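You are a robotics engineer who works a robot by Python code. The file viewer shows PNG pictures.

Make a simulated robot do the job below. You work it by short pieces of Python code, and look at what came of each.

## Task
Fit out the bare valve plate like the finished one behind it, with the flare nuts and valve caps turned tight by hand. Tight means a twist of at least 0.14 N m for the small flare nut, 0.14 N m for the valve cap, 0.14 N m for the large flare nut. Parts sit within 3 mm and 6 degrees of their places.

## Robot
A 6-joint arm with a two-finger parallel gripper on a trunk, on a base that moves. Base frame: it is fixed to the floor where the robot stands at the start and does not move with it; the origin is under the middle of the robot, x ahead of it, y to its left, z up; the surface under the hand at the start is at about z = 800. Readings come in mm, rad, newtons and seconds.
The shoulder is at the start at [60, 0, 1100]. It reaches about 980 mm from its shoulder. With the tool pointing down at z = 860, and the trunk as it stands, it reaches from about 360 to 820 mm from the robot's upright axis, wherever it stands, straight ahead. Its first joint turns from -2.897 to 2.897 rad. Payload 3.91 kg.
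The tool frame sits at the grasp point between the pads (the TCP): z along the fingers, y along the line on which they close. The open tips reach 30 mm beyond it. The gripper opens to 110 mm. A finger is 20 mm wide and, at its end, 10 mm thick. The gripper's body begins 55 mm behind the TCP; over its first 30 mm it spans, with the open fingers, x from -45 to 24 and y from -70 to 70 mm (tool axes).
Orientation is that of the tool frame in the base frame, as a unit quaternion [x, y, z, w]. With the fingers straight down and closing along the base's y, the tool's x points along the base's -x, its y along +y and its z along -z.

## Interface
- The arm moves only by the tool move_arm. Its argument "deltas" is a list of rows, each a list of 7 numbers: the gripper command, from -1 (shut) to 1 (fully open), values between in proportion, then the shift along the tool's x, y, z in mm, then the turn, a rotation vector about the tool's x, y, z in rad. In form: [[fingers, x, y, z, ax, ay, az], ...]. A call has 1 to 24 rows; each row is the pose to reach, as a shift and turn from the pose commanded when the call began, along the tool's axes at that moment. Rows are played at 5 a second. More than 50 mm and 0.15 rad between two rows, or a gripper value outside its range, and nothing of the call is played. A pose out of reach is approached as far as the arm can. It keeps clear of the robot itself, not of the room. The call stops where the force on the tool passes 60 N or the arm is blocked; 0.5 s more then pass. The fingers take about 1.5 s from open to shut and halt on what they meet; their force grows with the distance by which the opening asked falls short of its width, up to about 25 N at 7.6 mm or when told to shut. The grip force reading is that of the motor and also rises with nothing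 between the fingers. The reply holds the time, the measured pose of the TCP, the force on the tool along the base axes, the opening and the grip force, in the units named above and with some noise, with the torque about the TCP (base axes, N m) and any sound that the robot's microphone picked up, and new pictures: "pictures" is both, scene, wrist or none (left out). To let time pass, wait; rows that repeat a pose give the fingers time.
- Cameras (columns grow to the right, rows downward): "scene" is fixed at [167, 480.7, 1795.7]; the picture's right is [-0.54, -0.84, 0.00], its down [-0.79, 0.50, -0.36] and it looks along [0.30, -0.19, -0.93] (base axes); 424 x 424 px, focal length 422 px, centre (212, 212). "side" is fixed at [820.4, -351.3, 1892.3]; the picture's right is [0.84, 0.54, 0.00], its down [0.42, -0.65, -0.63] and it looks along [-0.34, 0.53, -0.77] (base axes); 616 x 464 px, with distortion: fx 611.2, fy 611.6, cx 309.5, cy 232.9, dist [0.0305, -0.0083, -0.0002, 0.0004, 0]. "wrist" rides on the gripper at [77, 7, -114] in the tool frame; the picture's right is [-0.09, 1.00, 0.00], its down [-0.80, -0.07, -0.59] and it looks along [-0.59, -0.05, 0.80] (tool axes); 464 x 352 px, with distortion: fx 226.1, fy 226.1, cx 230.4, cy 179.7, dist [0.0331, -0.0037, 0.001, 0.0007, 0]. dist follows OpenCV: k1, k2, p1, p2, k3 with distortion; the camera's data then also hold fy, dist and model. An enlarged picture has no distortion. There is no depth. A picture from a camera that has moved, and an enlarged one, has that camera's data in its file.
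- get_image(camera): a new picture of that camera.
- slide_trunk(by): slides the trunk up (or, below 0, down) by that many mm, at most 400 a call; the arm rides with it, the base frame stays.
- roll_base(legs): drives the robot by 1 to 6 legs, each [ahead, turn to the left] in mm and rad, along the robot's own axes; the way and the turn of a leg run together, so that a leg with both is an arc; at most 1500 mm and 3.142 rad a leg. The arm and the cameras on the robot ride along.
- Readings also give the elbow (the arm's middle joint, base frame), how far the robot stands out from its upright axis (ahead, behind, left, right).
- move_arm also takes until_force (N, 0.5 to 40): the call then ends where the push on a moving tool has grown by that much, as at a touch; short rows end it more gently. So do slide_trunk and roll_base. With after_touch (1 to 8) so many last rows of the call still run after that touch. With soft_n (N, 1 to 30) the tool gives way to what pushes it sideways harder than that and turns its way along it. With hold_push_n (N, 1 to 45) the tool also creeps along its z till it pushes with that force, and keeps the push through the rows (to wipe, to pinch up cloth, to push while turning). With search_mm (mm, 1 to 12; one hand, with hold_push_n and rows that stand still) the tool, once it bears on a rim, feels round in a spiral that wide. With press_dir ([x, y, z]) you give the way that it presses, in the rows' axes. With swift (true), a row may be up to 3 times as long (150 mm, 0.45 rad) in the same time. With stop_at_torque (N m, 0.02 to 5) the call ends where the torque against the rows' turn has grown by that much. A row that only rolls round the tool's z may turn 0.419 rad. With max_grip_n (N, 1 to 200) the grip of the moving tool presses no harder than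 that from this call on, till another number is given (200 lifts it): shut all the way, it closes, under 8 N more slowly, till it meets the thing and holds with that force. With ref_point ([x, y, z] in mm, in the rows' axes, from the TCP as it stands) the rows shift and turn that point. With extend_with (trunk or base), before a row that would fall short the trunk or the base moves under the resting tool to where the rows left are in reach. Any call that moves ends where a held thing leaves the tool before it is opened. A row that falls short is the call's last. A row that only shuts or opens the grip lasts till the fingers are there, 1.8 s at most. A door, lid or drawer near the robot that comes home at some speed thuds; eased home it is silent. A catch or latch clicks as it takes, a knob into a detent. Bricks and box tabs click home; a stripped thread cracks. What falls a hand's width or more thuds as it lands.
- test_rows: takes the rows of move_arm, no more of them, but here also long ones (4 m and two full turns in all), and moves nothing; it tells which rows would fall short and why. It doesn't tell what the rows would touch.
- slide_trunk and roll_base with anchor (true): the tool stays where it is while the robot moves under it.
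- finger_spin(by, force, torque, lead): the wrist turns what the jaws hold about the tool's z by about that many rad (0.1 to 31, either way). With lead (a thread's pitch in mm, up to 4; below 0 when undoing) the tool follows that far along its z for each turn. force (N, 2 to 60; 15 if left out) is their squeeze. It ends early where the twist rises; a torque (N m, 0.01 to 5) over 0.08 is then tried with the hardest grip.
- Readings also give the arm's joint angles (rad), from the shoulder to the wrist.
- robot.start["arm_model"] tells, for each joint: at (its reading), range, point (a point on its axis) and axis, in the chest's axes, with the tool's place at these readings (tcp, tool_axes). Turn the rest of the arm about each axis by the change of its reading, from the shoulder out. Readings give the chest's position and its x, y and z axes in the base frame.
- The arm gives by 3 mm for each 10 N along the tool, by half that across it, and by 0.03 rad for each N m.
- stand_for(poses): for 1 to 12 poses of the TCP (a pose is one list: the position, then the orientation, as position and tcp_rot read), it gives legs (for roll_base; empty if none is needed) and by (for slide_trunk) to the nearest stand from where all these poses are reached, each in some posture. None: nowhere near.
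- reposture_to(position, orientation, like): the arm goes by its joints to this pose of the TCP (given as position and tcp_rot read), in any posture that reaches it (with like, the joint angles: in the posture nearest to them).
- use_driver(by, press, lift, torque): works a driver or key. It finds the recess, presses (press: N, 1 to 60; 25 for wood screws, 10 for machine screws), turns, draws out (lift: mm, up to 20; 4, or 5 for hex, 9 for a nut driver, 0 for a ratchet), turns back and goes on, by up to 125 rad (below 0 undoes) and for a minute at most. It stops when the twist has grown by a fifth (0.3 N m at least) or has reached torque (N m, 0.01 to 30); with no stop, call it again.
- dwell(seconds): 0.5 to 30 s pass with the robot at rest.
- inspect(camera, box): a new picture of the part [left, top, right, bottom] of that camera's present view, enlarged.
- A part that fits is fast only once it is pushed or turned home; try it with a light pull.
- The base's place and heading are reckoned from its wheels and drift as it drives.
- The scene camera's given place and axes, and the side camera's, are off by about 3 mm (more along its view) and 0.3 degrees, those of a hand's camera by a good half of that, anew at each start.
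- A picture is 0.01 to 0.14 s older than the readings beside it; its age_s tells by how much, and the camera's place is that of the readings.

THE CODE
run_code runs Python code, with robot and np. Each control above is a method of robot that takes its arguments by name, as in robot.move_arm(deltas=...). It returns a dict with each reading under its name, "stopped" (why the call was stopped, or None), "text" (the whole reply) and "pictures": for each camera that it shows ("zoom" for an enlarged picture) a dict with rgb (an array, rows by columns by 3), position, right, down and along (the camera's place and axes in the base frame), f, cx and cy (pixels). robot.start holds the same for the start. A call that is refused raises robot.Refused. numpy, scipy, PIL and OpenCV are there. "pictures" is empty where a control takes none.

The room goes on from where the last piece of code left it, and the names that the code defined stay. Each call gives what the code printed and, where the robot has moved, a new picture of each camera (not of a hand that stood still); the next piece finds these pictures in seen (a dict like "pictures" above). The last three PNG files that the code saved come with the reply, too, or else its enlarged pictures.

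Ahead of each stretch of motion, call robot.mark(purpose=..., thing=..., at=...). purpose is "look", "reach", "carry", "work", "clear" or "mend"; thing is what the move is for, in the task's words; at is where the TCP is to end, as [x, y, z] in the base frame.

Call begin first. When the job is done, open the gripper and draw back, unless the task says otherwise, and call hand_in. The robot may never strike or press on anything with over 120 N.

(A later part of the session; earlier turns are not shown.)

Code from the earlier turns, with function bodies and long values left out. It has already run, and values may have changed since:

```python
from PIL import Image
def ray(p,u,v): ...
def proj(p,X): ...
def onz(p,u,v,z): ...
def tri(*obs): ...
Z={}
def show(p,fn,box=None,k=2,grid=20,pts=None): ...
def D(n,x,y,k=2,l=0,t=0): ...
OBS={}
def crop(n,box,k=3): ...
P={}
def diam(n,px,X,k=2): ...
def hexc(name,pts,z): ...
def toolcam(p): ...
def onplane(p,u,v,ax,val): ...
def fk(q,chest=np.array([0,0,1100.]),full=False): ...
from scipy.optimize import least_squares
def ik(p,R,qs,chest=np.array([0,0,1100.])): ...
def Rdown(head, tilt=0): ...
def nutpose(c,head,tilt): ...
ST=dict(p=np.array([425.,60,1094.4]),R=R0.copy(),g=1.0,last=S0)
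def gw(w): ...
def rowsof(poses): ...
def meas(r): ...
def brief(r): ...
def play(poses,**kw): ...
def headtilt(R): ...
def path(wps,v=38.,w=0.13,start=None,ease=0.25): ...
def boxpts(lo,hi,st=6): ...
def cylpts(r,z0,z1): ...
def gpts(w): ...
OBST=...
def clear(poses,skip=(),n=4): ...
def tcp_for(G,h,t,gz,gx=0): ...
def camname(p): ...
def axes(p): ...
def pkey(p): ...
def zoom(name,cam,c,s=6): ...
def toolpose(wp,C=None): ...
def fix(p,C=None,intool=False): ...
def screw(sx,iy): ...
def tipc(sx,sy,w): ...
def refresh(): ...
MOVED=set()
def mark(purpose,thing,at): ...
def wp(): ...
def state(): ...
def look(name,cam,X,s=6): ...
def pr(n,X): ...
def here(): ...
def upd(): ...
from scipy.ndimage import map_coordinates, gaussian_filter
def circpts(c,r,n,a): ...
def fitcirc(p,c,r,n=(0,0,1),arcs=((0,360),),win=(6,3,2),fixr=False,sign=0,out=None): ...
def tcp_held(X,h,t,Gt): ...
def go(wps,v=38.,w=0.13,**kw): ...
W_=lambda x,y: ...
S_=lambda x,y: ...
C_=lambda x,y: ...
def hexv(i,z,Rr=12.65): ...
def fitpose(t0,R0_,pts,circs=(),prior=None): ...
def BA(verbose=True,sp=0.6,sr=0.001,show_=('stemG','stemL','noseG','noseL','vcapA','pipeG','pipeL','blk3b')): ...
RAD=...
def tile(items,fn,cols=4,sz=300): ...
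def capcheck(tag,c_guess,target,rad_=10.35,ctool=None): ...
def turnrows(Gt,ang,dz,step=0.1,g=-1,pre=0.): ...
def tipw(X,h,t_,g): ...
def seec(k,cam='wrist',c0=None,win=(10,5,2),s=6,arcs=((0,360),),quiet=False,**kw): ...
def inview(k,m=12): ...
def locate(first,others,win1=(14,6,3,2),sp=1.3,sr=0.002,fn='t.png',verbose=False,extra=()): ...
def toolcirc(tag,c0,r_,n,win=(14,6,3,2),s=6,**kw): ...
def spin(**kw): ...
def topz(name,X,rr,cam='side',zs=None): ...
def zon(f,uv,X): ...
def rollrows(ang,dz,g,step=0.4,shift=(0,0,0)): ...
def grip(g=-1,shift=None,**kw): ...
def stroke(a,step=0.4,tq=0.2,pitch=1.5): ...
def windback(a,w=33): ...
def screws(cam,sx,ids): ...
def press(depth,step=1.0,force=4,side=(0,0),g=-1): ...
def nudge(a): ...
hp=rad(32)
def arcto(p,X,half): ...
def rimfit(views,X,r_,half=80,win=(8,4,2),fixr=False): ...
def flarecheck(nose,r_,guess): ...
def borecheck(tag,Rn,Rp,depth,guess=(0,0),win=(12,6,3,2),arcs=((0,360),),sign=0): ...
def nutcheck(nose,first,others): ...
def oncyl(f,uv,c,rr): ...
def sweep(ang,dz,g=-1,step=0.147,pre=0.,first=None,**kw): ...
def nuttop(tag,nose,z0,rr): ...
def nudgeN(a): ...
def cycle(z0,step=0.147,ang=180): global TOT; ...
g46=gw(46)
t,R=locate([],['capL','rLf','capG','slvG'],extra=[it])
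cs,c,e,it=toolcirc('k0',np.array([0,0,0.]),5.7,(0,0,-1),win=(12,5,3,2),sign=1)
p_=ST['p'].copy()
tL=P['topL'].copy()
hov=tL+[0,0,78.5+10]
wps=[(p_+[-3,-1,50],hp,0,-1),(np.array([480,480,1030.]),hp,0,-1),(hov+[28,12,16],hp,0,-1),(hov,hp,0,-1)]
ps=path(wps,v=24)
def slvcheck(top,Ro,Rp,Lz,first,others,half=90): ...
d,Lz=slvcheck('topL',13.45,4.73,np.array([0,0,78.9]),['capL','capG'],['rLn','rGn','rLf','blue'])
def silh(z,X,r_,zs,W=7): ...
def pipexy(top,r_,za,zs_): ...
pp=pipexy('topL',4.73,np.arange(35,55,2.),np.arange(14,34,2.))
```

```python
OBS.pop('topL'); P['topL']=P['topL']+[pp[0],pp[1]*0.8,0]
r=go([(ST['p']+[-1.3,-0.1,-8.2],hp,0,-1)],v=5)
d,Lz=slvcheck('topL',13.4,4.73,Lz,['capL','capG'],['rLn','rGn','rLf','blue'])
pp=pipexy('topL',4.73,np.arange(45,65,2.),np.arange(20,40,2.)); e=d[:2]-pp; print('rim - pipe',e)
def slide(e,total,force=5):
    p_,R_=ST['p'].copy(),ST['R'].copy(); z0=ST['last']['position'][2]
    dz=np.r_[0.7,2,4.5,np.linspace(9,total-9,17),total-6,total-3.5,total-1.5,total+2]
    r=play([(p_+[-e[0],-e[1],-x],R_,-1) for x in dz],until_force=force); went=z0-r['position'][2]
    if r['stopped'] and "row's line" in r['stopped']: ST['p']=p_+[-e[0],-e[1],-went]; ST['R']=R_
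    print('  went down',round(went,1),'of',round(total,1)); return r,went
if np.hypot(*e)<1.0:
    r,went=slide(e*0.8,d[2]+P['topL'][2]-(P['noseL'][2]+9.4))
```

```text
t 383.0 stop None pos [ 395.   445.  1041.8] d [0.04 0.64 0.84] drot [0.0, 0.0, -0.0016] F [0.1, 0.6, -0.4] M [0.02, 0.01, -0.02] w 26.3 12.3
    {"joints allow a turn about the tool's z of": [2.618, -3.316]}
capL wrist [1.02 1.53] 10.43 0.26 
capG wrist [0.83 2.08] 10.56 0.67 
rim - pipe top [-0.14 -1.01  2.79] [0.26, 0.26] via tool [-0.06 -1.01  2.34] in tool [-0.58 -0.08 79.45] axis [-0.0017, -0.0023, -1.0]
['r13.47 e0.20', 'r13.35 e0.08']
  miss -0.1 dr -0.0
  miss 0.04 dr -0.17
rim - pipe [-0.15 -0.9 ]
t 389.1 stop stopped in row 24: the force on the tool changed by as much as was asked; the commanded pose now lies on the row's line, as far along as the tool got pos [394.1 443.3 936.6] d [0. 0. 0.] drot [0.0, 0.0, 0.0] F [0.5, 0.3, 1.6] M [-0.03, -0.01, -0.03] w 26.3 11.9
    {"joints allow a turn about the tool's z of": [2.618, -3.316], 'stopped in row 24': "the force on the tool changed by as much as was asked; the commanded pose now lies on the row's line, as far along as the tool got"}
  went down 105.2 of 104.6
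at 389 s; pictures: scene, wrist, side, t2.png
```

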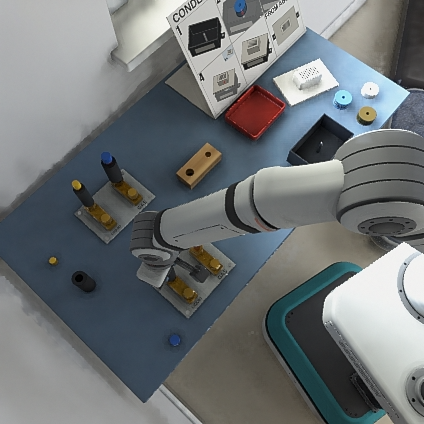

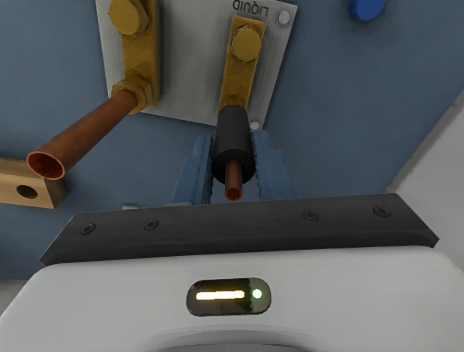

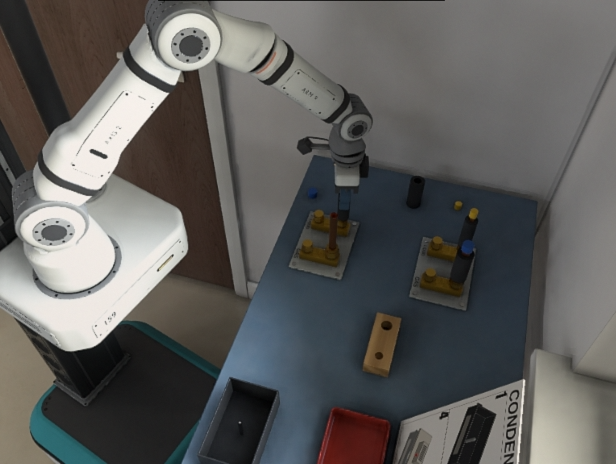

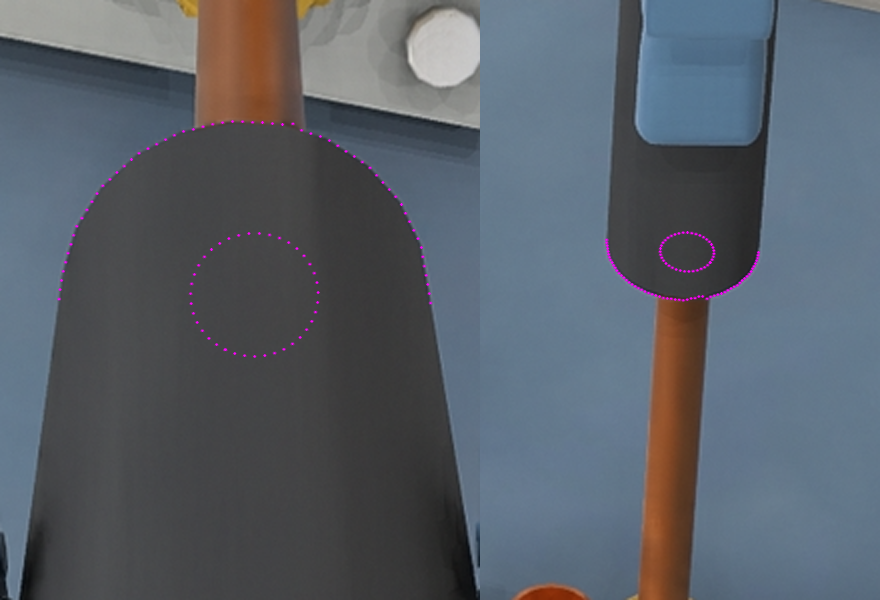

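```python
OBST['slvL2']=(P['noseL']+[0,0,88],13.5); refresh(); p_=ST['p'].copy(); sG=P['slvG'].copy(); g52=gw(52)
wps=[(p_+[0,0,30],hp,0,g46),(p_+[8,16,68],hp,0,g46),(sG+[-30,-55,100],hp,0,g52),(sG+[0,0,45],hp,0,g52)]
ST['g']=gw(40)
ps=[(ST['p'],ST['R'],gw(40))]+path(wps,v=24); print(len(ps),clear(ps[3:]))
print(robot.test_rows(deltas=rowsof(ps+[(sG,Rdown(hp,0),0)]))['text'])
mark('clear','thin sleeve',wps[1][0]); mark('reach','thick sleeve',sG)
r=play(ps)
k,ob,it=seec('slvG',win=(12,6,3,2),sign=1)
if ob: OBS[k].append(ob)
RAD['yellow']=7.9
t,R=locate([],['yellow','f_rLn','f_capL'],extra=[it])
print('world d',P['slvG']-t,np.round(R[:,2],4).tolist(),r['joint angles'],r['chest position'])
```

```text
15 [('fing:pipeL2', 14.9), ('fing:slvL2', 16.4), ('fing:slvG', 17.5), ('fing:pipeG2', 50.6)]
every row is in reach
t 392.8 stop None pos [491.9 616.  923.9] d [-1.18 -0.54  0.91] drot [-0.0025, 0.0014, -0.0016] F [-0.1, 0.2, 0.4] M [0.0, 0.05, 0.01] w 51.7 0.1
    {"joints allow a turn about the tool's z of": [2.618, -3.316]}
slvG wrist [0.62 1.8 ] 8.88 0.19 
world d [  0.73   1.59 -46.67] [-0.0028, -0.0027, -1.0] [-0.96, 1.218, 0.0, 0.653, 0.0, 1.274, 0.403] [-0.2, 0.6, 1099.6]
at 393 s; pictures: scene, wrist, side, t.png
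```

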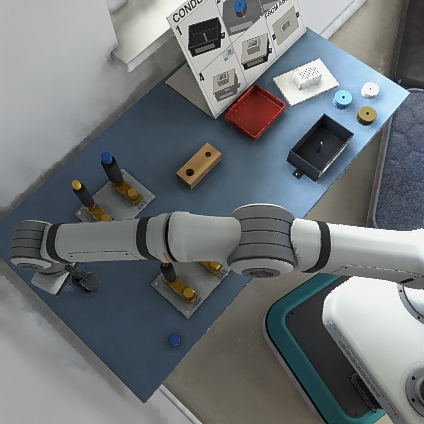

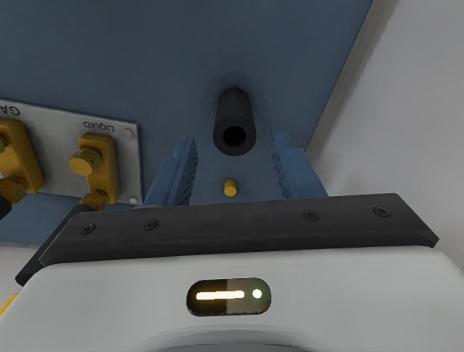

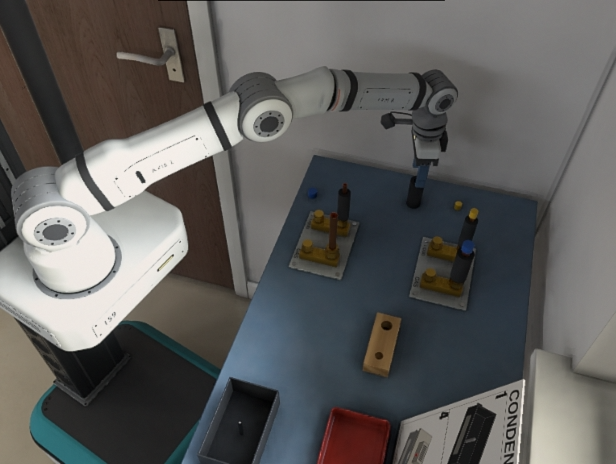

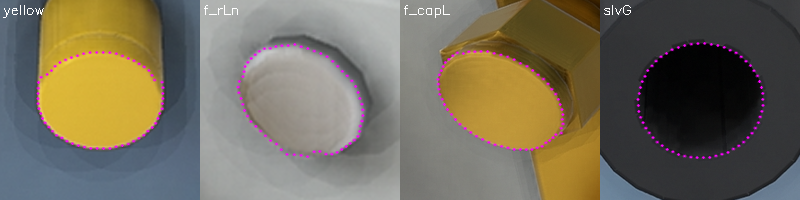

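```python
d=P['slvG']-t
r=go([(ST['p']+[d[0],d[1],-18],hp,0,gw(47)),(ST['p']+d,hp,0,gw(43))],v=14)
r=grip(max_grip_n=14)
cs,c,e,it=toolcirc('k0',np.array([0,0,0.]),8.85,(0,0,-1),win=(12,5,3,2),sign=1); print(cs,c,e)
if 32<r['grip_width']<35:
    MOVED.add('slvG'); OBST.pop('slvG'); p_=ST['p'].copy(); P['topG']=P['noseG']+[0,0,111.2]; OBS.pop('topG',None); tG=P['topG'].copy()
    hov=tG+[0,0,78.9+10]
    wps=[(p_+[-2,-8,45],hp,0,-1),(np.array([485,520,1005.]),hp,0,-1),(np.array([462,420,1062.]),hp,0,-1),(hov+[12,18,15],hp,0,-1),(hov,hp,0,-1)]
    ps=path(wps,v=25); print(len(ps),min(np.hypot(*(a-P['topL'])[:2]) for a,b,c in ps),np.array([a-[0,0,78.5]-tG for a,b,c in ps[-5:]]))
    mark('carry','thick sleeve',P['noseG']+[0,0,88])
    r=go(wps,v=25)
    d,Lz=slvcheck('topG',16.9,7.94,np.array([c[0],0,79.4]),['capL','capG'],['rLn','rGn','rGf','rLf'])
    pp=pipexy('topG',7.94,np.arange(45,65,2.),np.arange(20,40,2.)); e=d[:2]-pp; print('rim - pipe',e)
```

```text
t 394.7 stop None pos [494.2 617.  876.8] d [ 0.39 -1.13  0.47] drot [0.0025, -0.0014, 0.0008] F [0.1, 0.2, 0.1] M [0.02, 0.03, -0.01] w 42.9 0.1
    {"joints allow a turn about the tool's z of": [2.618, -3.316]}
t 396.0 stop None pos [494.1 616.6 877.2] d [ 0.29 -1.53  0.87] drot [0.0025, -0.0014, 0.0008] F [0.4, 0.0, -0.8] M [0.02, 0.01, -0.01] w 32.5 12.4
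    {'mean force': [0.07, 0.05, -0.16], "joints allow a turn about the tool's z of": [2.618, -3.316]}
[ 0.54 -0.02 -0.19] [ 0.42 -0.03  0.  ] 0.22
17 69.88843438544967 [[38.79 57.36 23.26]
 [25.69 36.76 24.8 ]
 [11.3  16.95 25.33]
 [ 3.35  4.99 16.51]
 [ 0.    0.   10.4 ]]
t 399.8 stop None pos [ 421.4  357.8 1051.7] d [ 0.2  -0.1   2.12] drot [0.0025, -0.0014, 0.0008] F [1.0, -0.5, -0.5] M [0.02, 0.01, -0.02] w 32.4 11.1
    {"joints allow a turn about the tool's z of": [2.793, -3.142]}
capL wrist [ 0.81 -1.  ] 10.36 0.24 
capG wrist [ 0.84 -1.14] 10.44 0.21 
rLf failed
rim - pipe top [ 0.31 -1.2  13.6 ] [0.36, 0.36] via tool [ 0.8  -0.74 11.52] in tool [ 1.06 -0.13 77.32] axis [0.0007, 0.0013, -1.0]
['r17.05 e0.27', 'r16.50 e0.20']
  miss 0.23 dr -0.08
  miss 0.15 dr -0.16
rim - pipe [ 0.55 -1.33]
at 400 s; pictures: scene, wrist, side, t2.png
```

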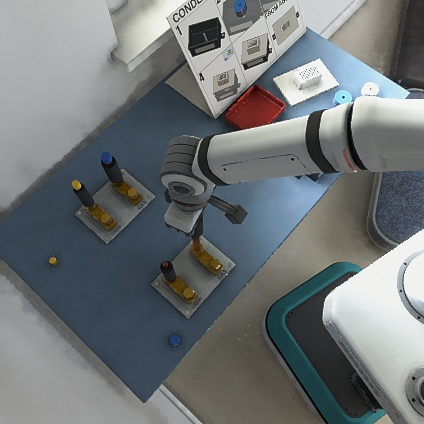

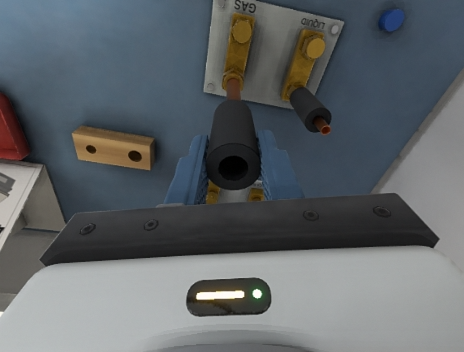

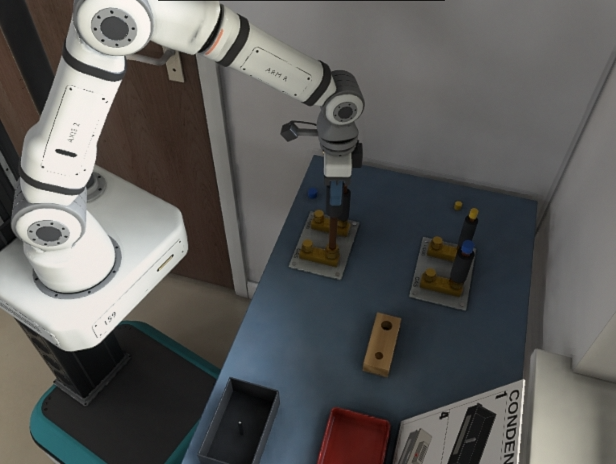

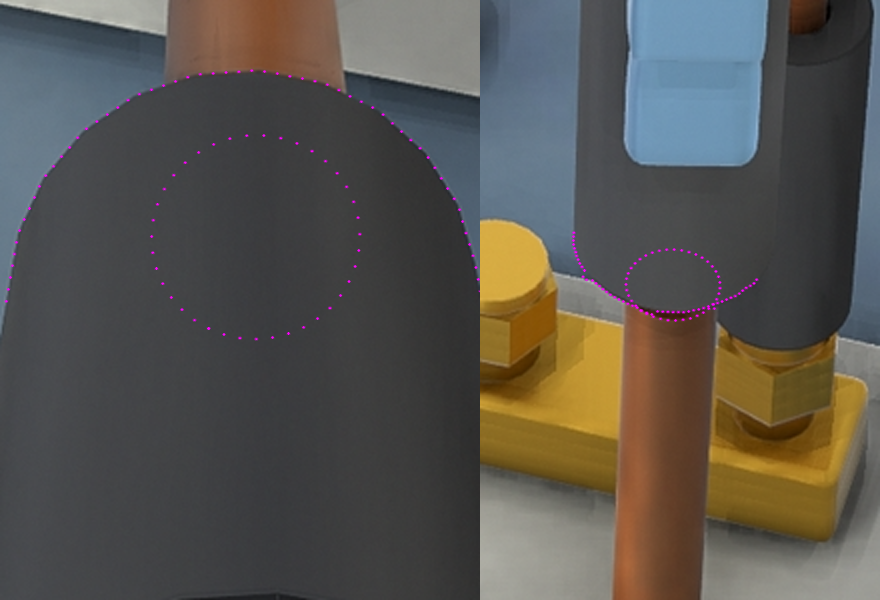

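```python
import inspect as _i
mark('carry','thick sleeve',[420.4,358.8,938])
p_,R_=ST['p'].copy(),ST['R'].copy()
r=play([(p_+[-0.85*a,0.95*a,-d],R_,-1) for a,d in ((0.6,2.5),(1,6),(1,8.3),(1,9))],until_force=4)
LzG=np.array([0.42,0,79.3])
e1,Lz1=slvcheck('topG',16.9,7.94,LzG,['capL','capG'],['rLn','rGn','rGf'])
```

```text
t 401.0 stop None pos [ 420.2  359.  1042.4] d [-0.15  0.15  1.82] drot [0.0025, -0.0014, 0.0008] F [-0.2, 0.3, 0.0] M [0.01, -0.03, 0.0] w 32.4 11.5
    {"joints allow a turn about the tool's z of": [2.793, -3.142]}
capL wrist [-0.86  1.16] 10.39 0.23 
capG wrist [-0.87  0.8 ] 10.46 0.26 
rim - pipe top [-1.22 -0.03  4.03] [0.28, 0.28] via tool [-0.75  0.4   1.95] in tool [ 1.05 -0.11 77.22] axis [-0.0011, 0.0011, -1.0]
['r17.03 e0.32', 'r16.56 e0.30']
at 401 s; pictures: scene, wrist, side, t2.png
```

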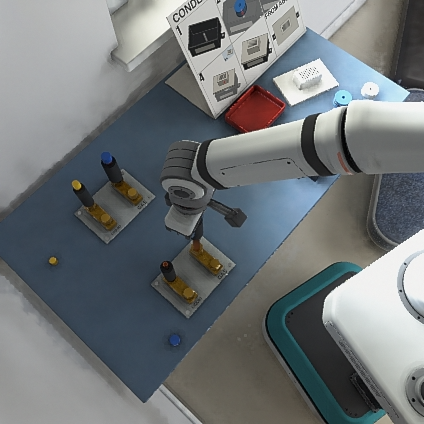

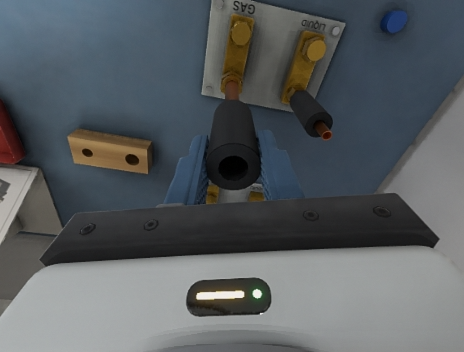

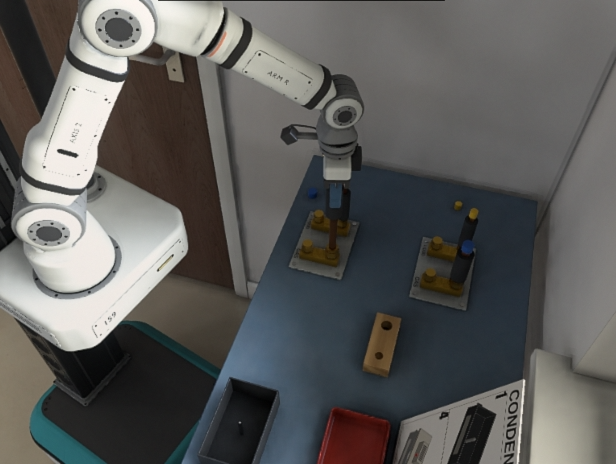

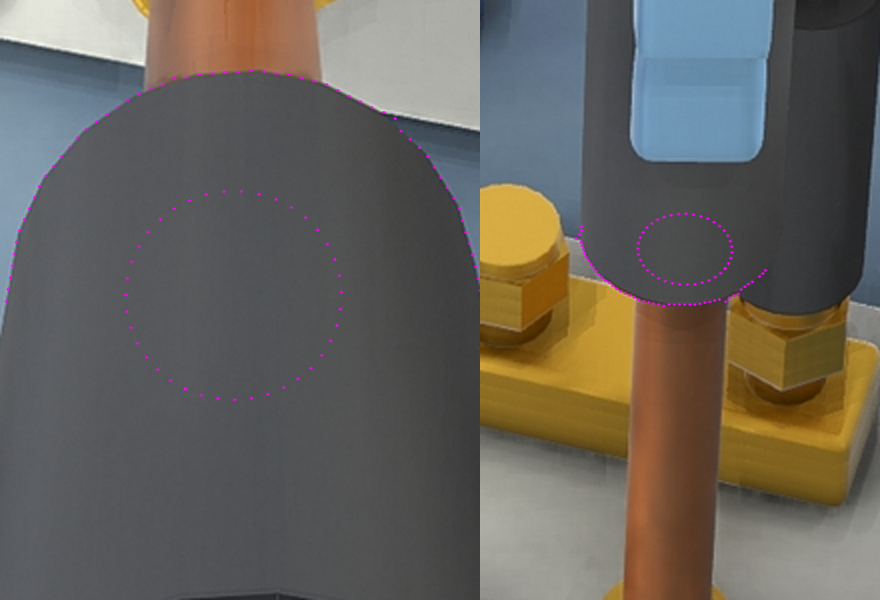

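```python
pp=pipexy('topG',7.94,[30,40,50,60],[25,35,45,55,65]); print('pipe',pp)
t,R=ST['true']; X=t+R@LzG
for nm,zs in (('fa',[3,6,9,12]),('fs',[4,8,12,16])):
    try:
        s,m,dr=silh(Z[nm],X.copy(),16.9,X[2]+np.array(zs)); print(nm,s,m,dr)
    except Exception as ex: print(nm,ex)
```

```text
  miss 0.26 dr 0.56
  miss 0.15 dr -0.05
pipe [-0.26  0.16]
fa [-0.47  0.88  0.  ] -0.019967463751670925 0.026939438421963387
fs [-0.87 -0.49  0.  ] 0.47815448785808473 -0.00017455505275036642
at 401 s; pictures: none, as the robot has not moved
```

```python
total=2.0+P['topG'][2]-(P['noseG'][2]+9.4)
r,went=slide(np.array([-0.7,0.15]),total,force=5)
a=look('fa','wrist',P['topG']+[0,0,-40],2); s=look('fs','side',P['topG']+[0,0,-40],4)
Image.fromarray(np.hstack([np.array(Image.fromarray(a['rgb']).resize((464,352))),np.array(Image.fromarray(s['rgb']).resize((467,352)))])).save('t2.png')
```

```text
t 406.4 stop None pos [421.9 358.7 936.1] d [ 0.85 -0.    1.31] drot [0.0019, 0.0006, 0.0008] F [0.1, -0.1, 0.5] M [0.0, 0.03, 0.0] w 32.5 11.9
    {"joints allow a turn about the tool's z of": [2.793, -3.142]}
  went down 106.3 of 103.8
at 406 s; pictures: scene, wrist, side, t2.png
```

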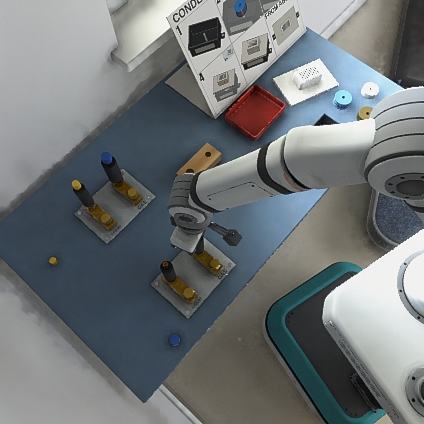

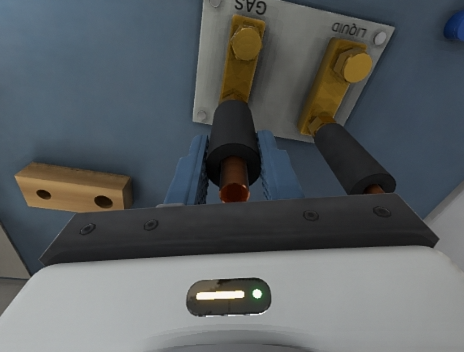

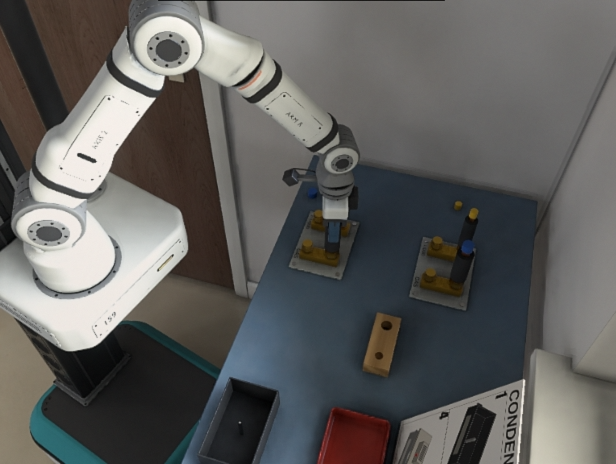

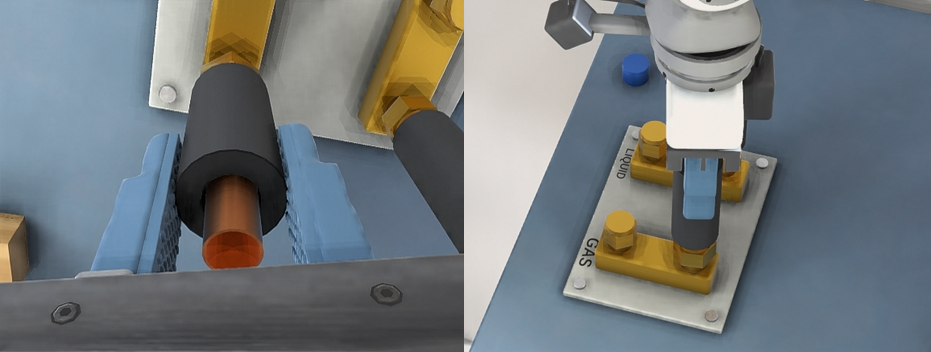

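```python
t,R=locate(['capL','capG'],['rLn','rGn','rGf','rLf'],win1=(10,5,3,2),fn=None)
print(t)
c,c2,e,it=toolcirc('slvtop',np.array([0.4,0,1.3]),16.9,(0,0,1),s=3)
print(c,c2,e, t+R@c)
ims=[]
for k in ('blue','yellow','f_blue','f_yel'):
    row=[]
    for cam in ('side','scene'):
        z=look('_'+k+cam,cam,P[k]+[0,0,-7],10); h,w=z['rgb'].shape[:2]
        row.append(np.array(Image.fromarray(z['rgb'][h//2-150:h//2+150,w//2-150:w//2+150])))
    ims.append(np.vstack(row))
Image.fromarray(np.hstack(ims)).save('t2.png')
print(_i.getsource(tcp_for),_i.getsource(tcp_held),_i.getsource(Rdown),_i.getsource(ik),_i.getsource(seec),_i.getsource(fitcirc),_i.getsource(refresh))
```

```text
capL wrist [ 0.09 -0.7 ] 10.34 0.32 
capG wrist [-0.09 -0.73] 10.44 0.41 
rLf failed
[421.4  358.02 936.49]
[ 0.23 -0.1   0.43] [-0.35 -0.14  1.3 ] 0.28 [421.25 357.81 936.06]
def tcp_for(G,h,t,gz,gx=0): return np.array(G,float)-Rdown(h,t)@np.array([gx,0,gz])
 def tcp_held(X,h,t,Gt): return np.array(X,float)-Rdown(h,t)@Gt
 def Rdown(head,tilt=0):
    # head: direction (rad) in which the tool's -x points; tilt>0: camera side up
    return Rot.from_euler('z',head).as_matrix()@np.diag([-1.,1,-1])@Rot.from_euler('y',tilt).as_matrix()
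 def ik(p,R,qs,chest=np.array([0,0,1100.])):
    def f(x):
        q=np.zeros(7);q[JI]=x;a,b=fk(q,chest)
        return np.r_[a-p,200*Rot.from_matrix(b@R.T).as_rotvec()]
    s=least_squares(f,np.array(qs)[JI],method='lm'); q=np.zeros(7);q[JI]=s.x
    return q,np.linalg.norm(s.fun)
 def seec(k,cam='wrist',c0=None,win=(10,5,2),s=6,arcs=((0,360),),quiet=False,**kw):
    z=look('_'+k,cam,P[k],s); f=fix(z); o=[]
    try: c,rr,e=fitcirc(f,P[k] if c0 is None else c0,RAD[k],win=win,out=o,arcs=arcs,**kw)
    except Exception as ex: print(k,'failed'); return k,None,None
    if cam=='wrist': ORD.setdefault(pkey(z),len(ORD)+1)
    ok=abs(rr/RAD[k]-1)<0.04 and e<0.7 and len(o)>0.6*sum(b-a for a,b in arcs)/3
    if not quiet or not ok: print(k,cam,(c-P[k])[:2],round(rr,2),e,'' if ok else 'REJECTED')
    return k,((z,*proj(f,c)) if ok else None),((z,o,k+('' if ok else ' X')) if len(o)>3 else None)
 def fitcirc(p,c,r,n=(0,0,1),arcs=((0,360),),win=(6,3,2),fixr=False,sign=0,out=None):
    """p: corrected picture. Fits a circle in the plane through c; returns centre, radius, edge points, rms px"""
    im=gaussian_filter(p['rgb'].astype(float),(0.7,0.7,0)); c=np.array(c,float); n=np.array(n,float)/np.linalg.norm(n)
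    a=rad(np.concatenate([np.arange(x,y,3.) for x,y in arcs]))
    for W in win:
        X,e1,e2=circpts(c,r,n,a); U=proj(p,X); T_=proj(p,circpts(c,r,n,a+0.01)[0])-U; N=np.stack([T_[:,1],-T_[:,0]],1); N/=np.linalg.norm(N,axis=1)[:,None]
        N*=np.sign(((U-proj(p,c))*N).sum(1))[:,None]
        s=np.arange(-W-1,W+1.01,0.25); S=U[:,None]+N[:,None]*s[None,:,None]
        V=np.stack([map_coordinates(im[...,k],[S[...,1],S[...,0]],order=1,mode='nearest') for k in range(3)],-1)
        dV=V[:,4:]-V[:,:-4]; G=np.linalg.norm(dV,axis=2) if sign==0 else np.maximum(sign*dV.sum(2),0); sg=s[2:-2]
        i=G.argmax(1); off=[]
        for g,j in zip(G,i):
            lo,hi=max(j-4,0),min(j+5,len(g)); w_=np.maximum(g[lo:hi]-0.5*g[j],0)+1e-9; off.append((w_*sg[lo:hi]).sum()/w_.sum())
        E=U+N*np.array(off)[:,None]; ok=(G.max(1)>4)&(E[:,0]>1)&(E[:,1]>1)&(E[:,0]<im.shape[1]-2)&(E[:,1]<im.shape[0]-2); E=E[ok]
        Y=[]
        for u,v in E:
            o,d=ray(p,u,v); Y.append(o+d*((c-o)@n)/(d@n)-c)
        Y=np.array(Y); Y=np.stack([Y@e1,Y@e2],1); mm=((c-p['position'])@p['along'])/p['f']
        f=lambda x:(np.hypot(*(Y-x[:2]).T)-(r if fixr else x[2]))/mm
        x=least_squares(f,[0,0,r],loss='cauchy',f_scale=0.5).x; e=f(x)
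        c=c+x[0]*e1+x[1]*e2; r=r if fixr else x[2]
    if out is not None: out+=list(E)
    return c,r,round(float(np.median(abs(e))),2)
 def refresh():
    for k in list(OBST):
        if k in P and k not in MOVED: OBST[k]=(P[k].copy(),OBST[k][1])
at 406 s; pictures: t2.png
```

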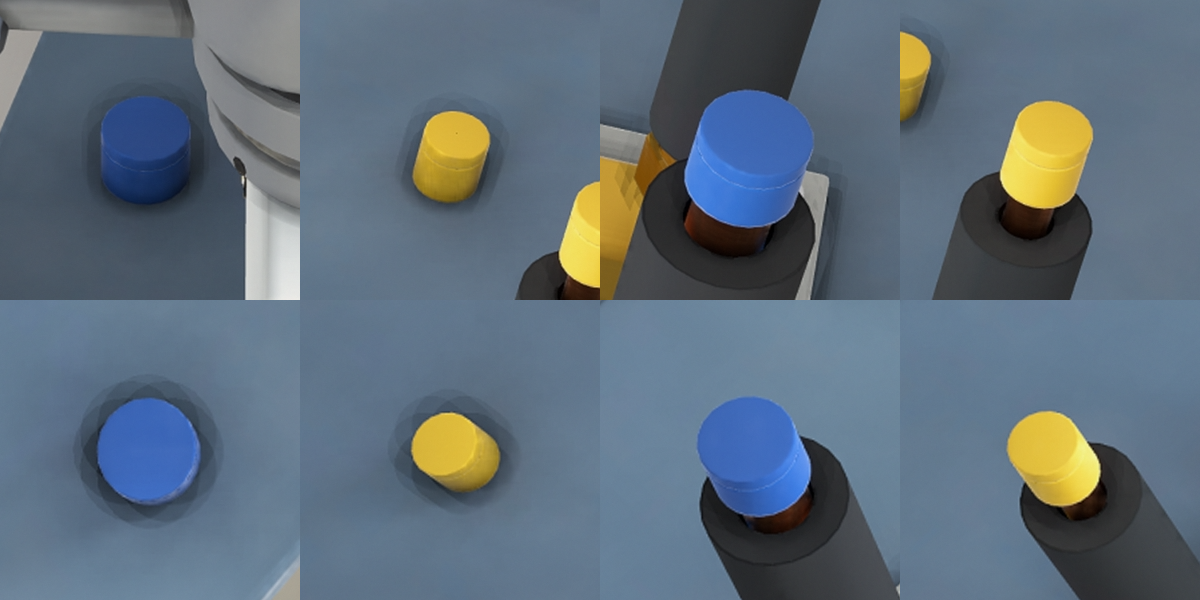

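```python
OBST['slvG2']=(np.array([421.2,357.9,936.5]),16.9)
B=P['blue'].copy()
p0=ST['p'].copy()
wps=[(p0+[0,0,45],hp,0,gw(52)),(p0+[-6,4,74],hp,0,gw(52)),(np.array([350,415,1022]),hp,0,gw(48)),(np.array([285,497,975]),hp,0,gw(44)),(np.array([B[0],B[1],905]),hp,0,gw(42)),(np.array([B[0],B[1],853]),hp,0,gw(42))]
ps=path(wps,start=(p0,hp,0,gw(52)))
print(len(ps),clear(ps,skip=('blue',),n=8))
for p,R,g in ps: print(np.round(p,1),clear([(p,R,g)],n=2))
print(robot.test_rows(deltas=rowsof(ps))['text'])
```

```text
13 [('fing:slvG2', 8.3), ('fing:pipeG2', 17.3), ('fing:table', 23.0), ('fing:slvL2', 34.5), ('fing:pipeL2', 38.7), ('body:pipeG2', 41.4), ('body:pipeL2', 47.5), ('fing:stemL', 53.6)]
[421.1 358.7 947.5] [('fing:slvG2', 8.3), ('fing:pipeG2', 17.3)]
[421.1 358.7 972.9] [('fing:slvG2', 10.5), ('fing:pipeG2', 17.3)]
[ 415.6  362.4 1008.1] [('fing:pipeG2', 20.6), ('fing:slvG2', 41.7)]
[ 387.9  382.8 1018.3] [('fing:pipeG2', 27.3), ('fing:pipeL2', 38.7)]
[ 360.   405.7 1021.7] [('fing:pipeG2', 45.8), ('fing:pipeL2', 48.8)]
[ 334.9  431.7 1019.5] [('fing:pipeL2', 52.4), ('fing:slvL2', 62.8)]
[ 313.5  458.9 1008.8] [('fing:pipeL2', 55.5), ('fing:slvL2', 60.3)]
[294.6 484.5 991.6] [('fing:slvL2', 68.9), ('fing:pipeL2', 73.3)]
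[281.7 500.6 962.7] [('fing:slvL2', 81.8), ('body:pipeL2', 84.0)]
[276.5 506.3 927.3] [('body:pipeL2', 71.8), ('fing:stemL', 73.4)]
[275.4 507.4 891.1] [('fing:blue', 46.7), ('fing:stemL', 59.5)]
[275.4 507.4 865.7] [('fing:blue', 22.5), ('fing:table', 35.7)]
[275.4 507.4 853. ] [('fing:blue', 12.4), ('fing:table', 23.0)]
every row is in reach
at 406 s; pictures: scene, wrist, side
```

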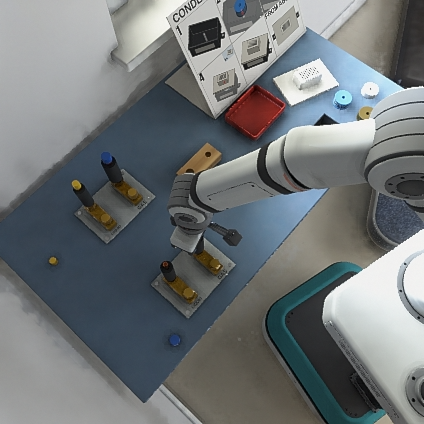

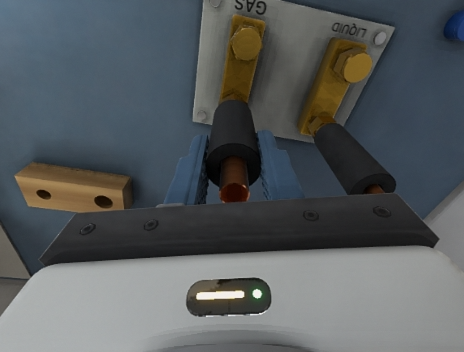

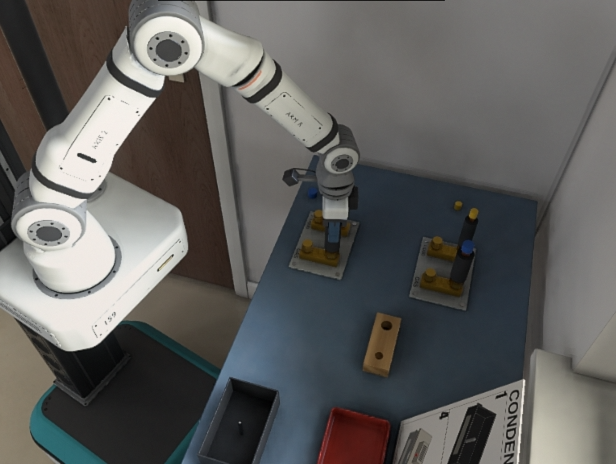

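```python
mark('clear','thick sleeve',p0+[0,0,74])
grip(gw(52))
mark('reach','blue end cap',[B[0],B[1],831.5])
go(wps)
t,R=locate(['blue'],['capL','capG','rLn','rGn','rLf'])
print(t,R[:,2],P['blue'],R.T@(P['blue']-t))
```

```text
t 407.1 stop None pos [422.1 358.7 935.8] d [ 1.05 -0.    1.01] drot [0.0019, 0.0006, 0.0008] F [0.6, -1.0, -0.1] M [0.0, 0.02, -0.01] w 52.4 0.0
    {'mean force': [0.03, 0.35, -0.48], "joints allow a turn about the tool's z of": [2.793, -3.142]}
t 410.3 stop None pos [275.7 506.6 854.1] d [ 0.33 -0.84  1.1 ] drot [-0.0019, -0.0006, -0.0036] F [-0.9, -0.1, -1.0] M [-0.02, 0.02, 0.02] w 41.8 0.0
    {"joints allow a turn about the tool's z of": [2.269, -3.491]}
blue wrist [ 0.23 -0.02] 11.43 1.24 REJECTED
[276.19 505.59 854.99] [ 0. -0. -1.] [275.42 507.42 815.49] [-0.33  2.05 39.5 ]
at 410 s; pictures: scene, wrist, side, t.png
```

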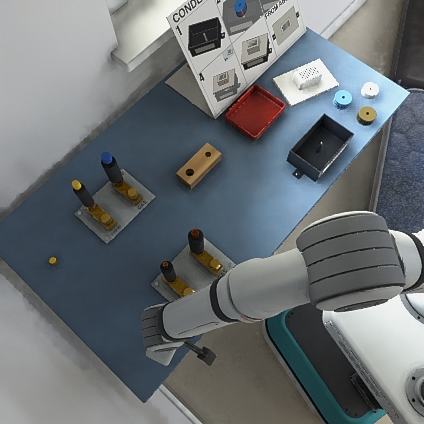

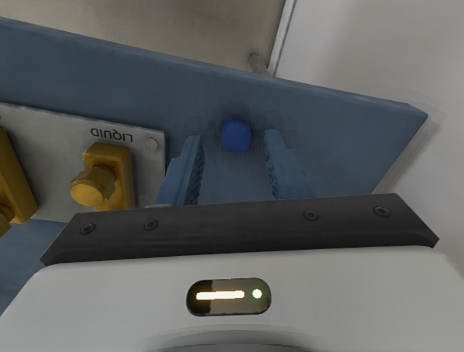

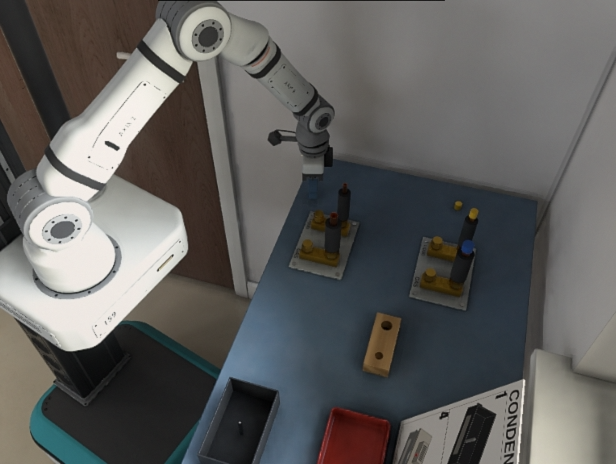

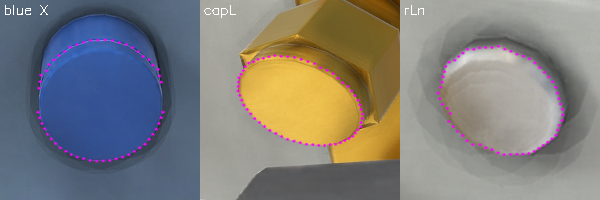

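```python
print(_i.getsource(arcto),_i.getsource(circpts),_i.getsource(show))
def cylfit(views,top,r_,H,n=(0,0,1),win=(8,4,2),free=('x','y'),masks=None,thr=4):
    """fit the outline of a cylinder (top centre, radius, height, axis n) in corrected pictures"""
    top=np.array(top,float); n=np.array(n,float)/np.linalg.norm(n); par=dict(x=top[0],y=top[1],z=top[2],r=r_,H=H,a=0.,b=0.)
    e1=np.cross(n,[0,1,0]); e1/=np.linalg.norm(e1); e2=np.cross(n,e1)
    def outline(f,q,k=14):
        c=np.array([q['x'],q['y'],q['z']]); ax=n+q['a']*e1/50+q['b']*e2/50; ax/=np.linalg.norm(ax)
        v=f['position']-c; v-=(v@ax)*ax; d=np.linalg.norm(v); v/=d; s=np.cross(ax,v); a0=np.arccos(q['r']/d)
        near=np.linspace(-a0,a0,40); far=np.linspace(a0,2*np.pi-a0,40)
        ring=lambda a,cc:cc+q['r']*(np.outer(np.cos(a),v)+np.outer(np.sin(a),s))
        b=c-ax*q['H']; tt=np.linspace(0,1,k+2)[1:-1,None]
        A=ring(near,b); Bq=ring(far,c)
        return proj(f,np.vstack([A,A[-1]+(Bq[0]-A[-1])*tt,Bq,Bq[-1]+(A[0]-Bq[-1])*tt]))
    ims=[gaussian_filter(f['rgb'].astype(float),(0.7,0.7,0)) for f in views]
    for W in win:
        data=[]
        for iv,(f,im) in enumerate(zip(views,ims)):
            U=outline(f,par); T_=np.roll(U,-1,0)-np.roll(U,1,0); N=np.stack([T_[:,1],-T_[:,0]],1); N/=np.linalg.norm(N,axis=1)[:,None]
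            s=np.arange(-W-1,W+1.01,0.25); S=U[:,None]+N[:,None]*s[None,:,None]
            V=np.stack([map_coordinates(im[...,k],[S[...,1],S[...,0]],order=1,mode='nearest') for k in range(3)],-1)
            G=np.linalg.norm(V[:,4:]-V[:,:-4],axis=2); sg=s[2:-2]; off=[]
            for g,j in zip(G,G.argmax(1)):
                lo,hi=max(j-4,0),min(j+5,len(g)); w_=np.maximum(g[lo:hi]-0.5*g[j],0)+1e-9; off.append((w_*sg[lo:hi]).sum()/w_.sum())
            ok=G.max(1)>thr
            if masks is not None and masks[iv] is not None: ok&=masks[iv]
            data.append((U+N*np.array(off)[:,None],N,ok))
        def res(x):
            q=dict(par); q.update(zip(free,x)); return np.concatenate([((outline(f,q)-E)*N).sum(1)[ok] for f,(E,N,ok) in zip(views,data)])
        sol=least_squares(res,[par[k] for k in free],loss='cauchy',f_scale=0.5); par.update(zip(free,sol.x))
    print({k:round(float(v),2) for k,v in par.items()},'err',round(float(np.median(abs(sol.fun))),2),len(sol.fun))
    return par,[list(outline(f,par)) for f in views]
a=look('fa','wrist',P['blue']+[0,0,-7]); s=look('fs','side',P['blue']+[0,0,-7])
par,ol=cylfit([fix(a)],P['blue'],10.9,15.8,free=('x','y','r','H'))
par2,ol2=cylfit([fix(a)],P['blue'],10.9,15.8,free=('x','y','z'))
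Image.fromarray(np.hstack([show(a,None,[132,76,332,276],3,0,pts=ol[0]),show(s,None,[208,132,408,332],3,0)])).save('t2.png')
```

```text
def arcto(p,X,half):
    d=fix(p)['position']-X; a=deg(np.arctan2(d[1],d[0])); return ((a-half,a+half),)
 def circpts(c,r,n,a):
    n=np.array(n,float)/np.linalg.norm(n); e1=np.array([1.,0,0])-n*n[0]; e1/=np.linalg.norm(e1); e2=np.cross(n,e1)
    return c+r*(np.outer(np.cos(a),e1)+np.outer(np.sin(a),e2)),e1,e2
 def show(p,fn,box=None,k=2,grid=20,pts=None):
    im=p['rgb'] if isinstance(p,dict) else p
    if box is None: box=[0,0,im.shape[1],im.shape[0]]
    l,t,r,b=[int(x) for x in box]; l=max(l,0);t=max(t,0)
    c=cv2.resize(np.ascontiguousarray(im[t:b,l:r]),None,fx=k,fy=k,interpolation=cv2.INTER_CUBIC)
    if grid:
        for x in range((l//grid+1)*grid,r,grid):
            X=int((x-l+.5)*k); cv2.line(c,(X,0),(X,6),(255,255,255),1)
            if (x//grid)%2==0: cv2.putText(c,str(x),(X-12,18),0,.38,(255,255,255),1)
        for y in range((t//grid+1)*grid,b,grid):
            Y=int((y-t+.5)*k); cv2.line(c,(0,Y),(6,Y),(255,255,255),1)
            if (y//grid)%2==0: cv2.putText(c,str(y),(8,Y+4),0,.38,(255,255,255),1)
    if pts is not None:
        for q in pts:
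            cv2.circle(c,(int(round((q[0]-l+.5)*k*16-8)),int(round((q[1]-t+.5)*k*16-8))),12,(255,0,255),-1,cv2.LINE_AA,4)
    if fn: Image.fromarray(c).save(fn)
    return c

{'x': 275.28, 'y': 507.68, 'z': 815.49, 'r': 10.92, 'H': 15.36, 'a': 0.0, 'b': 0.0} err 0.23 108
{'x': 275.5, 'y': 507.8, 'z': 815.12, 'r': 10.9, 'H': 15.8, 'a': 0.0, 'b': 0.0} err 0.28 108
at 410 s; pictures: t2.png
```

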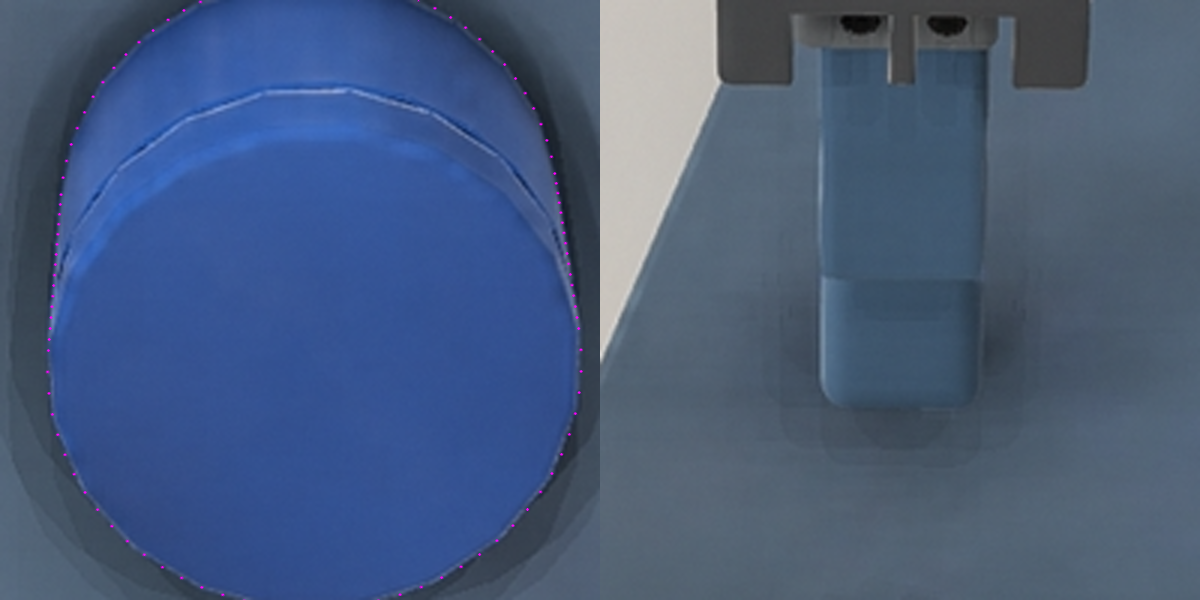

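```python
Bt=np.array([275.35,507.7,815.45]); d=np.r_[(Bt-t)[:2],831.8-t[2]]
p_,R_=ST['p'].copy(),ST['R'].copy()
r=play([(p_+d*[a,a,b],R_,gw(w)) for a,b,w in ((0.5,0.25,38),(1,0.62,34),(1,0.9,32),(1,1,32))],until_force=5)
if not r['stopped']:
    grip(-1,max_grip_n=200)
    mark('carry','blue end cap',[421,358,980.5])
    p_=ST['p'].copy()
    play([(p_+[0,0,z],R_,-1) for z in (2,8,16,22)])
    t,R=locate(['capL'],['capG','rLn','rGn','rLf'],fn=None)
    a=look('fa','wrist',t+R@np.array([0,0,24]),4); s=look('fs','side',t+R@np.array([0,0,24]))
    Image.fromarray(np.hstack([show(a,None,[82,26,382,326],2,0),show(s,None,[208,132,408,332],3,0)])).save('t2.png')
```

```text
t 412.2 stop None pos [275.3 510.3 831.4] d [0.76 0.75 1.59] drot [-0.0019, -0.0006, -0.0036] F [0.1, 0.4, -0.3] M [-0.01, -0.02, -0.01] w 32.7 0.0
    {"joints allow a turn about the tool's z of": [2.269, -3.491]}
t 412.9 stop None pos [275.  509.9 831.3] d [0.46 0.35 1.49] drot [-0.0038, -0.0011, -0.0036] F [-0.4, -0.2, 0.5] M [0.03, 0.0, 0.01] w 20.5 25.3
    {'mean force': [0.22, 0.05, 0.44], "joints allow a turn about the tool's z of": [2.269, -3.491]}
t 414.2 stop None pos [273.1 509.3 852.3] d [-1.44 -0.25  0.49] drot [-0.0019, -0.0006, -0.0011] F [0.7, 0.7, 0.5] M [0.0, -0.02, 0.01] w 20.5 24.7
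    {"joints allow a turn about the tool's z of": [2.269, -3.491]}
capL wrist [ 0.01 -0.51] 10.47 0.47
at 414 s; pictures: scene, wrist, side, t2.png
```

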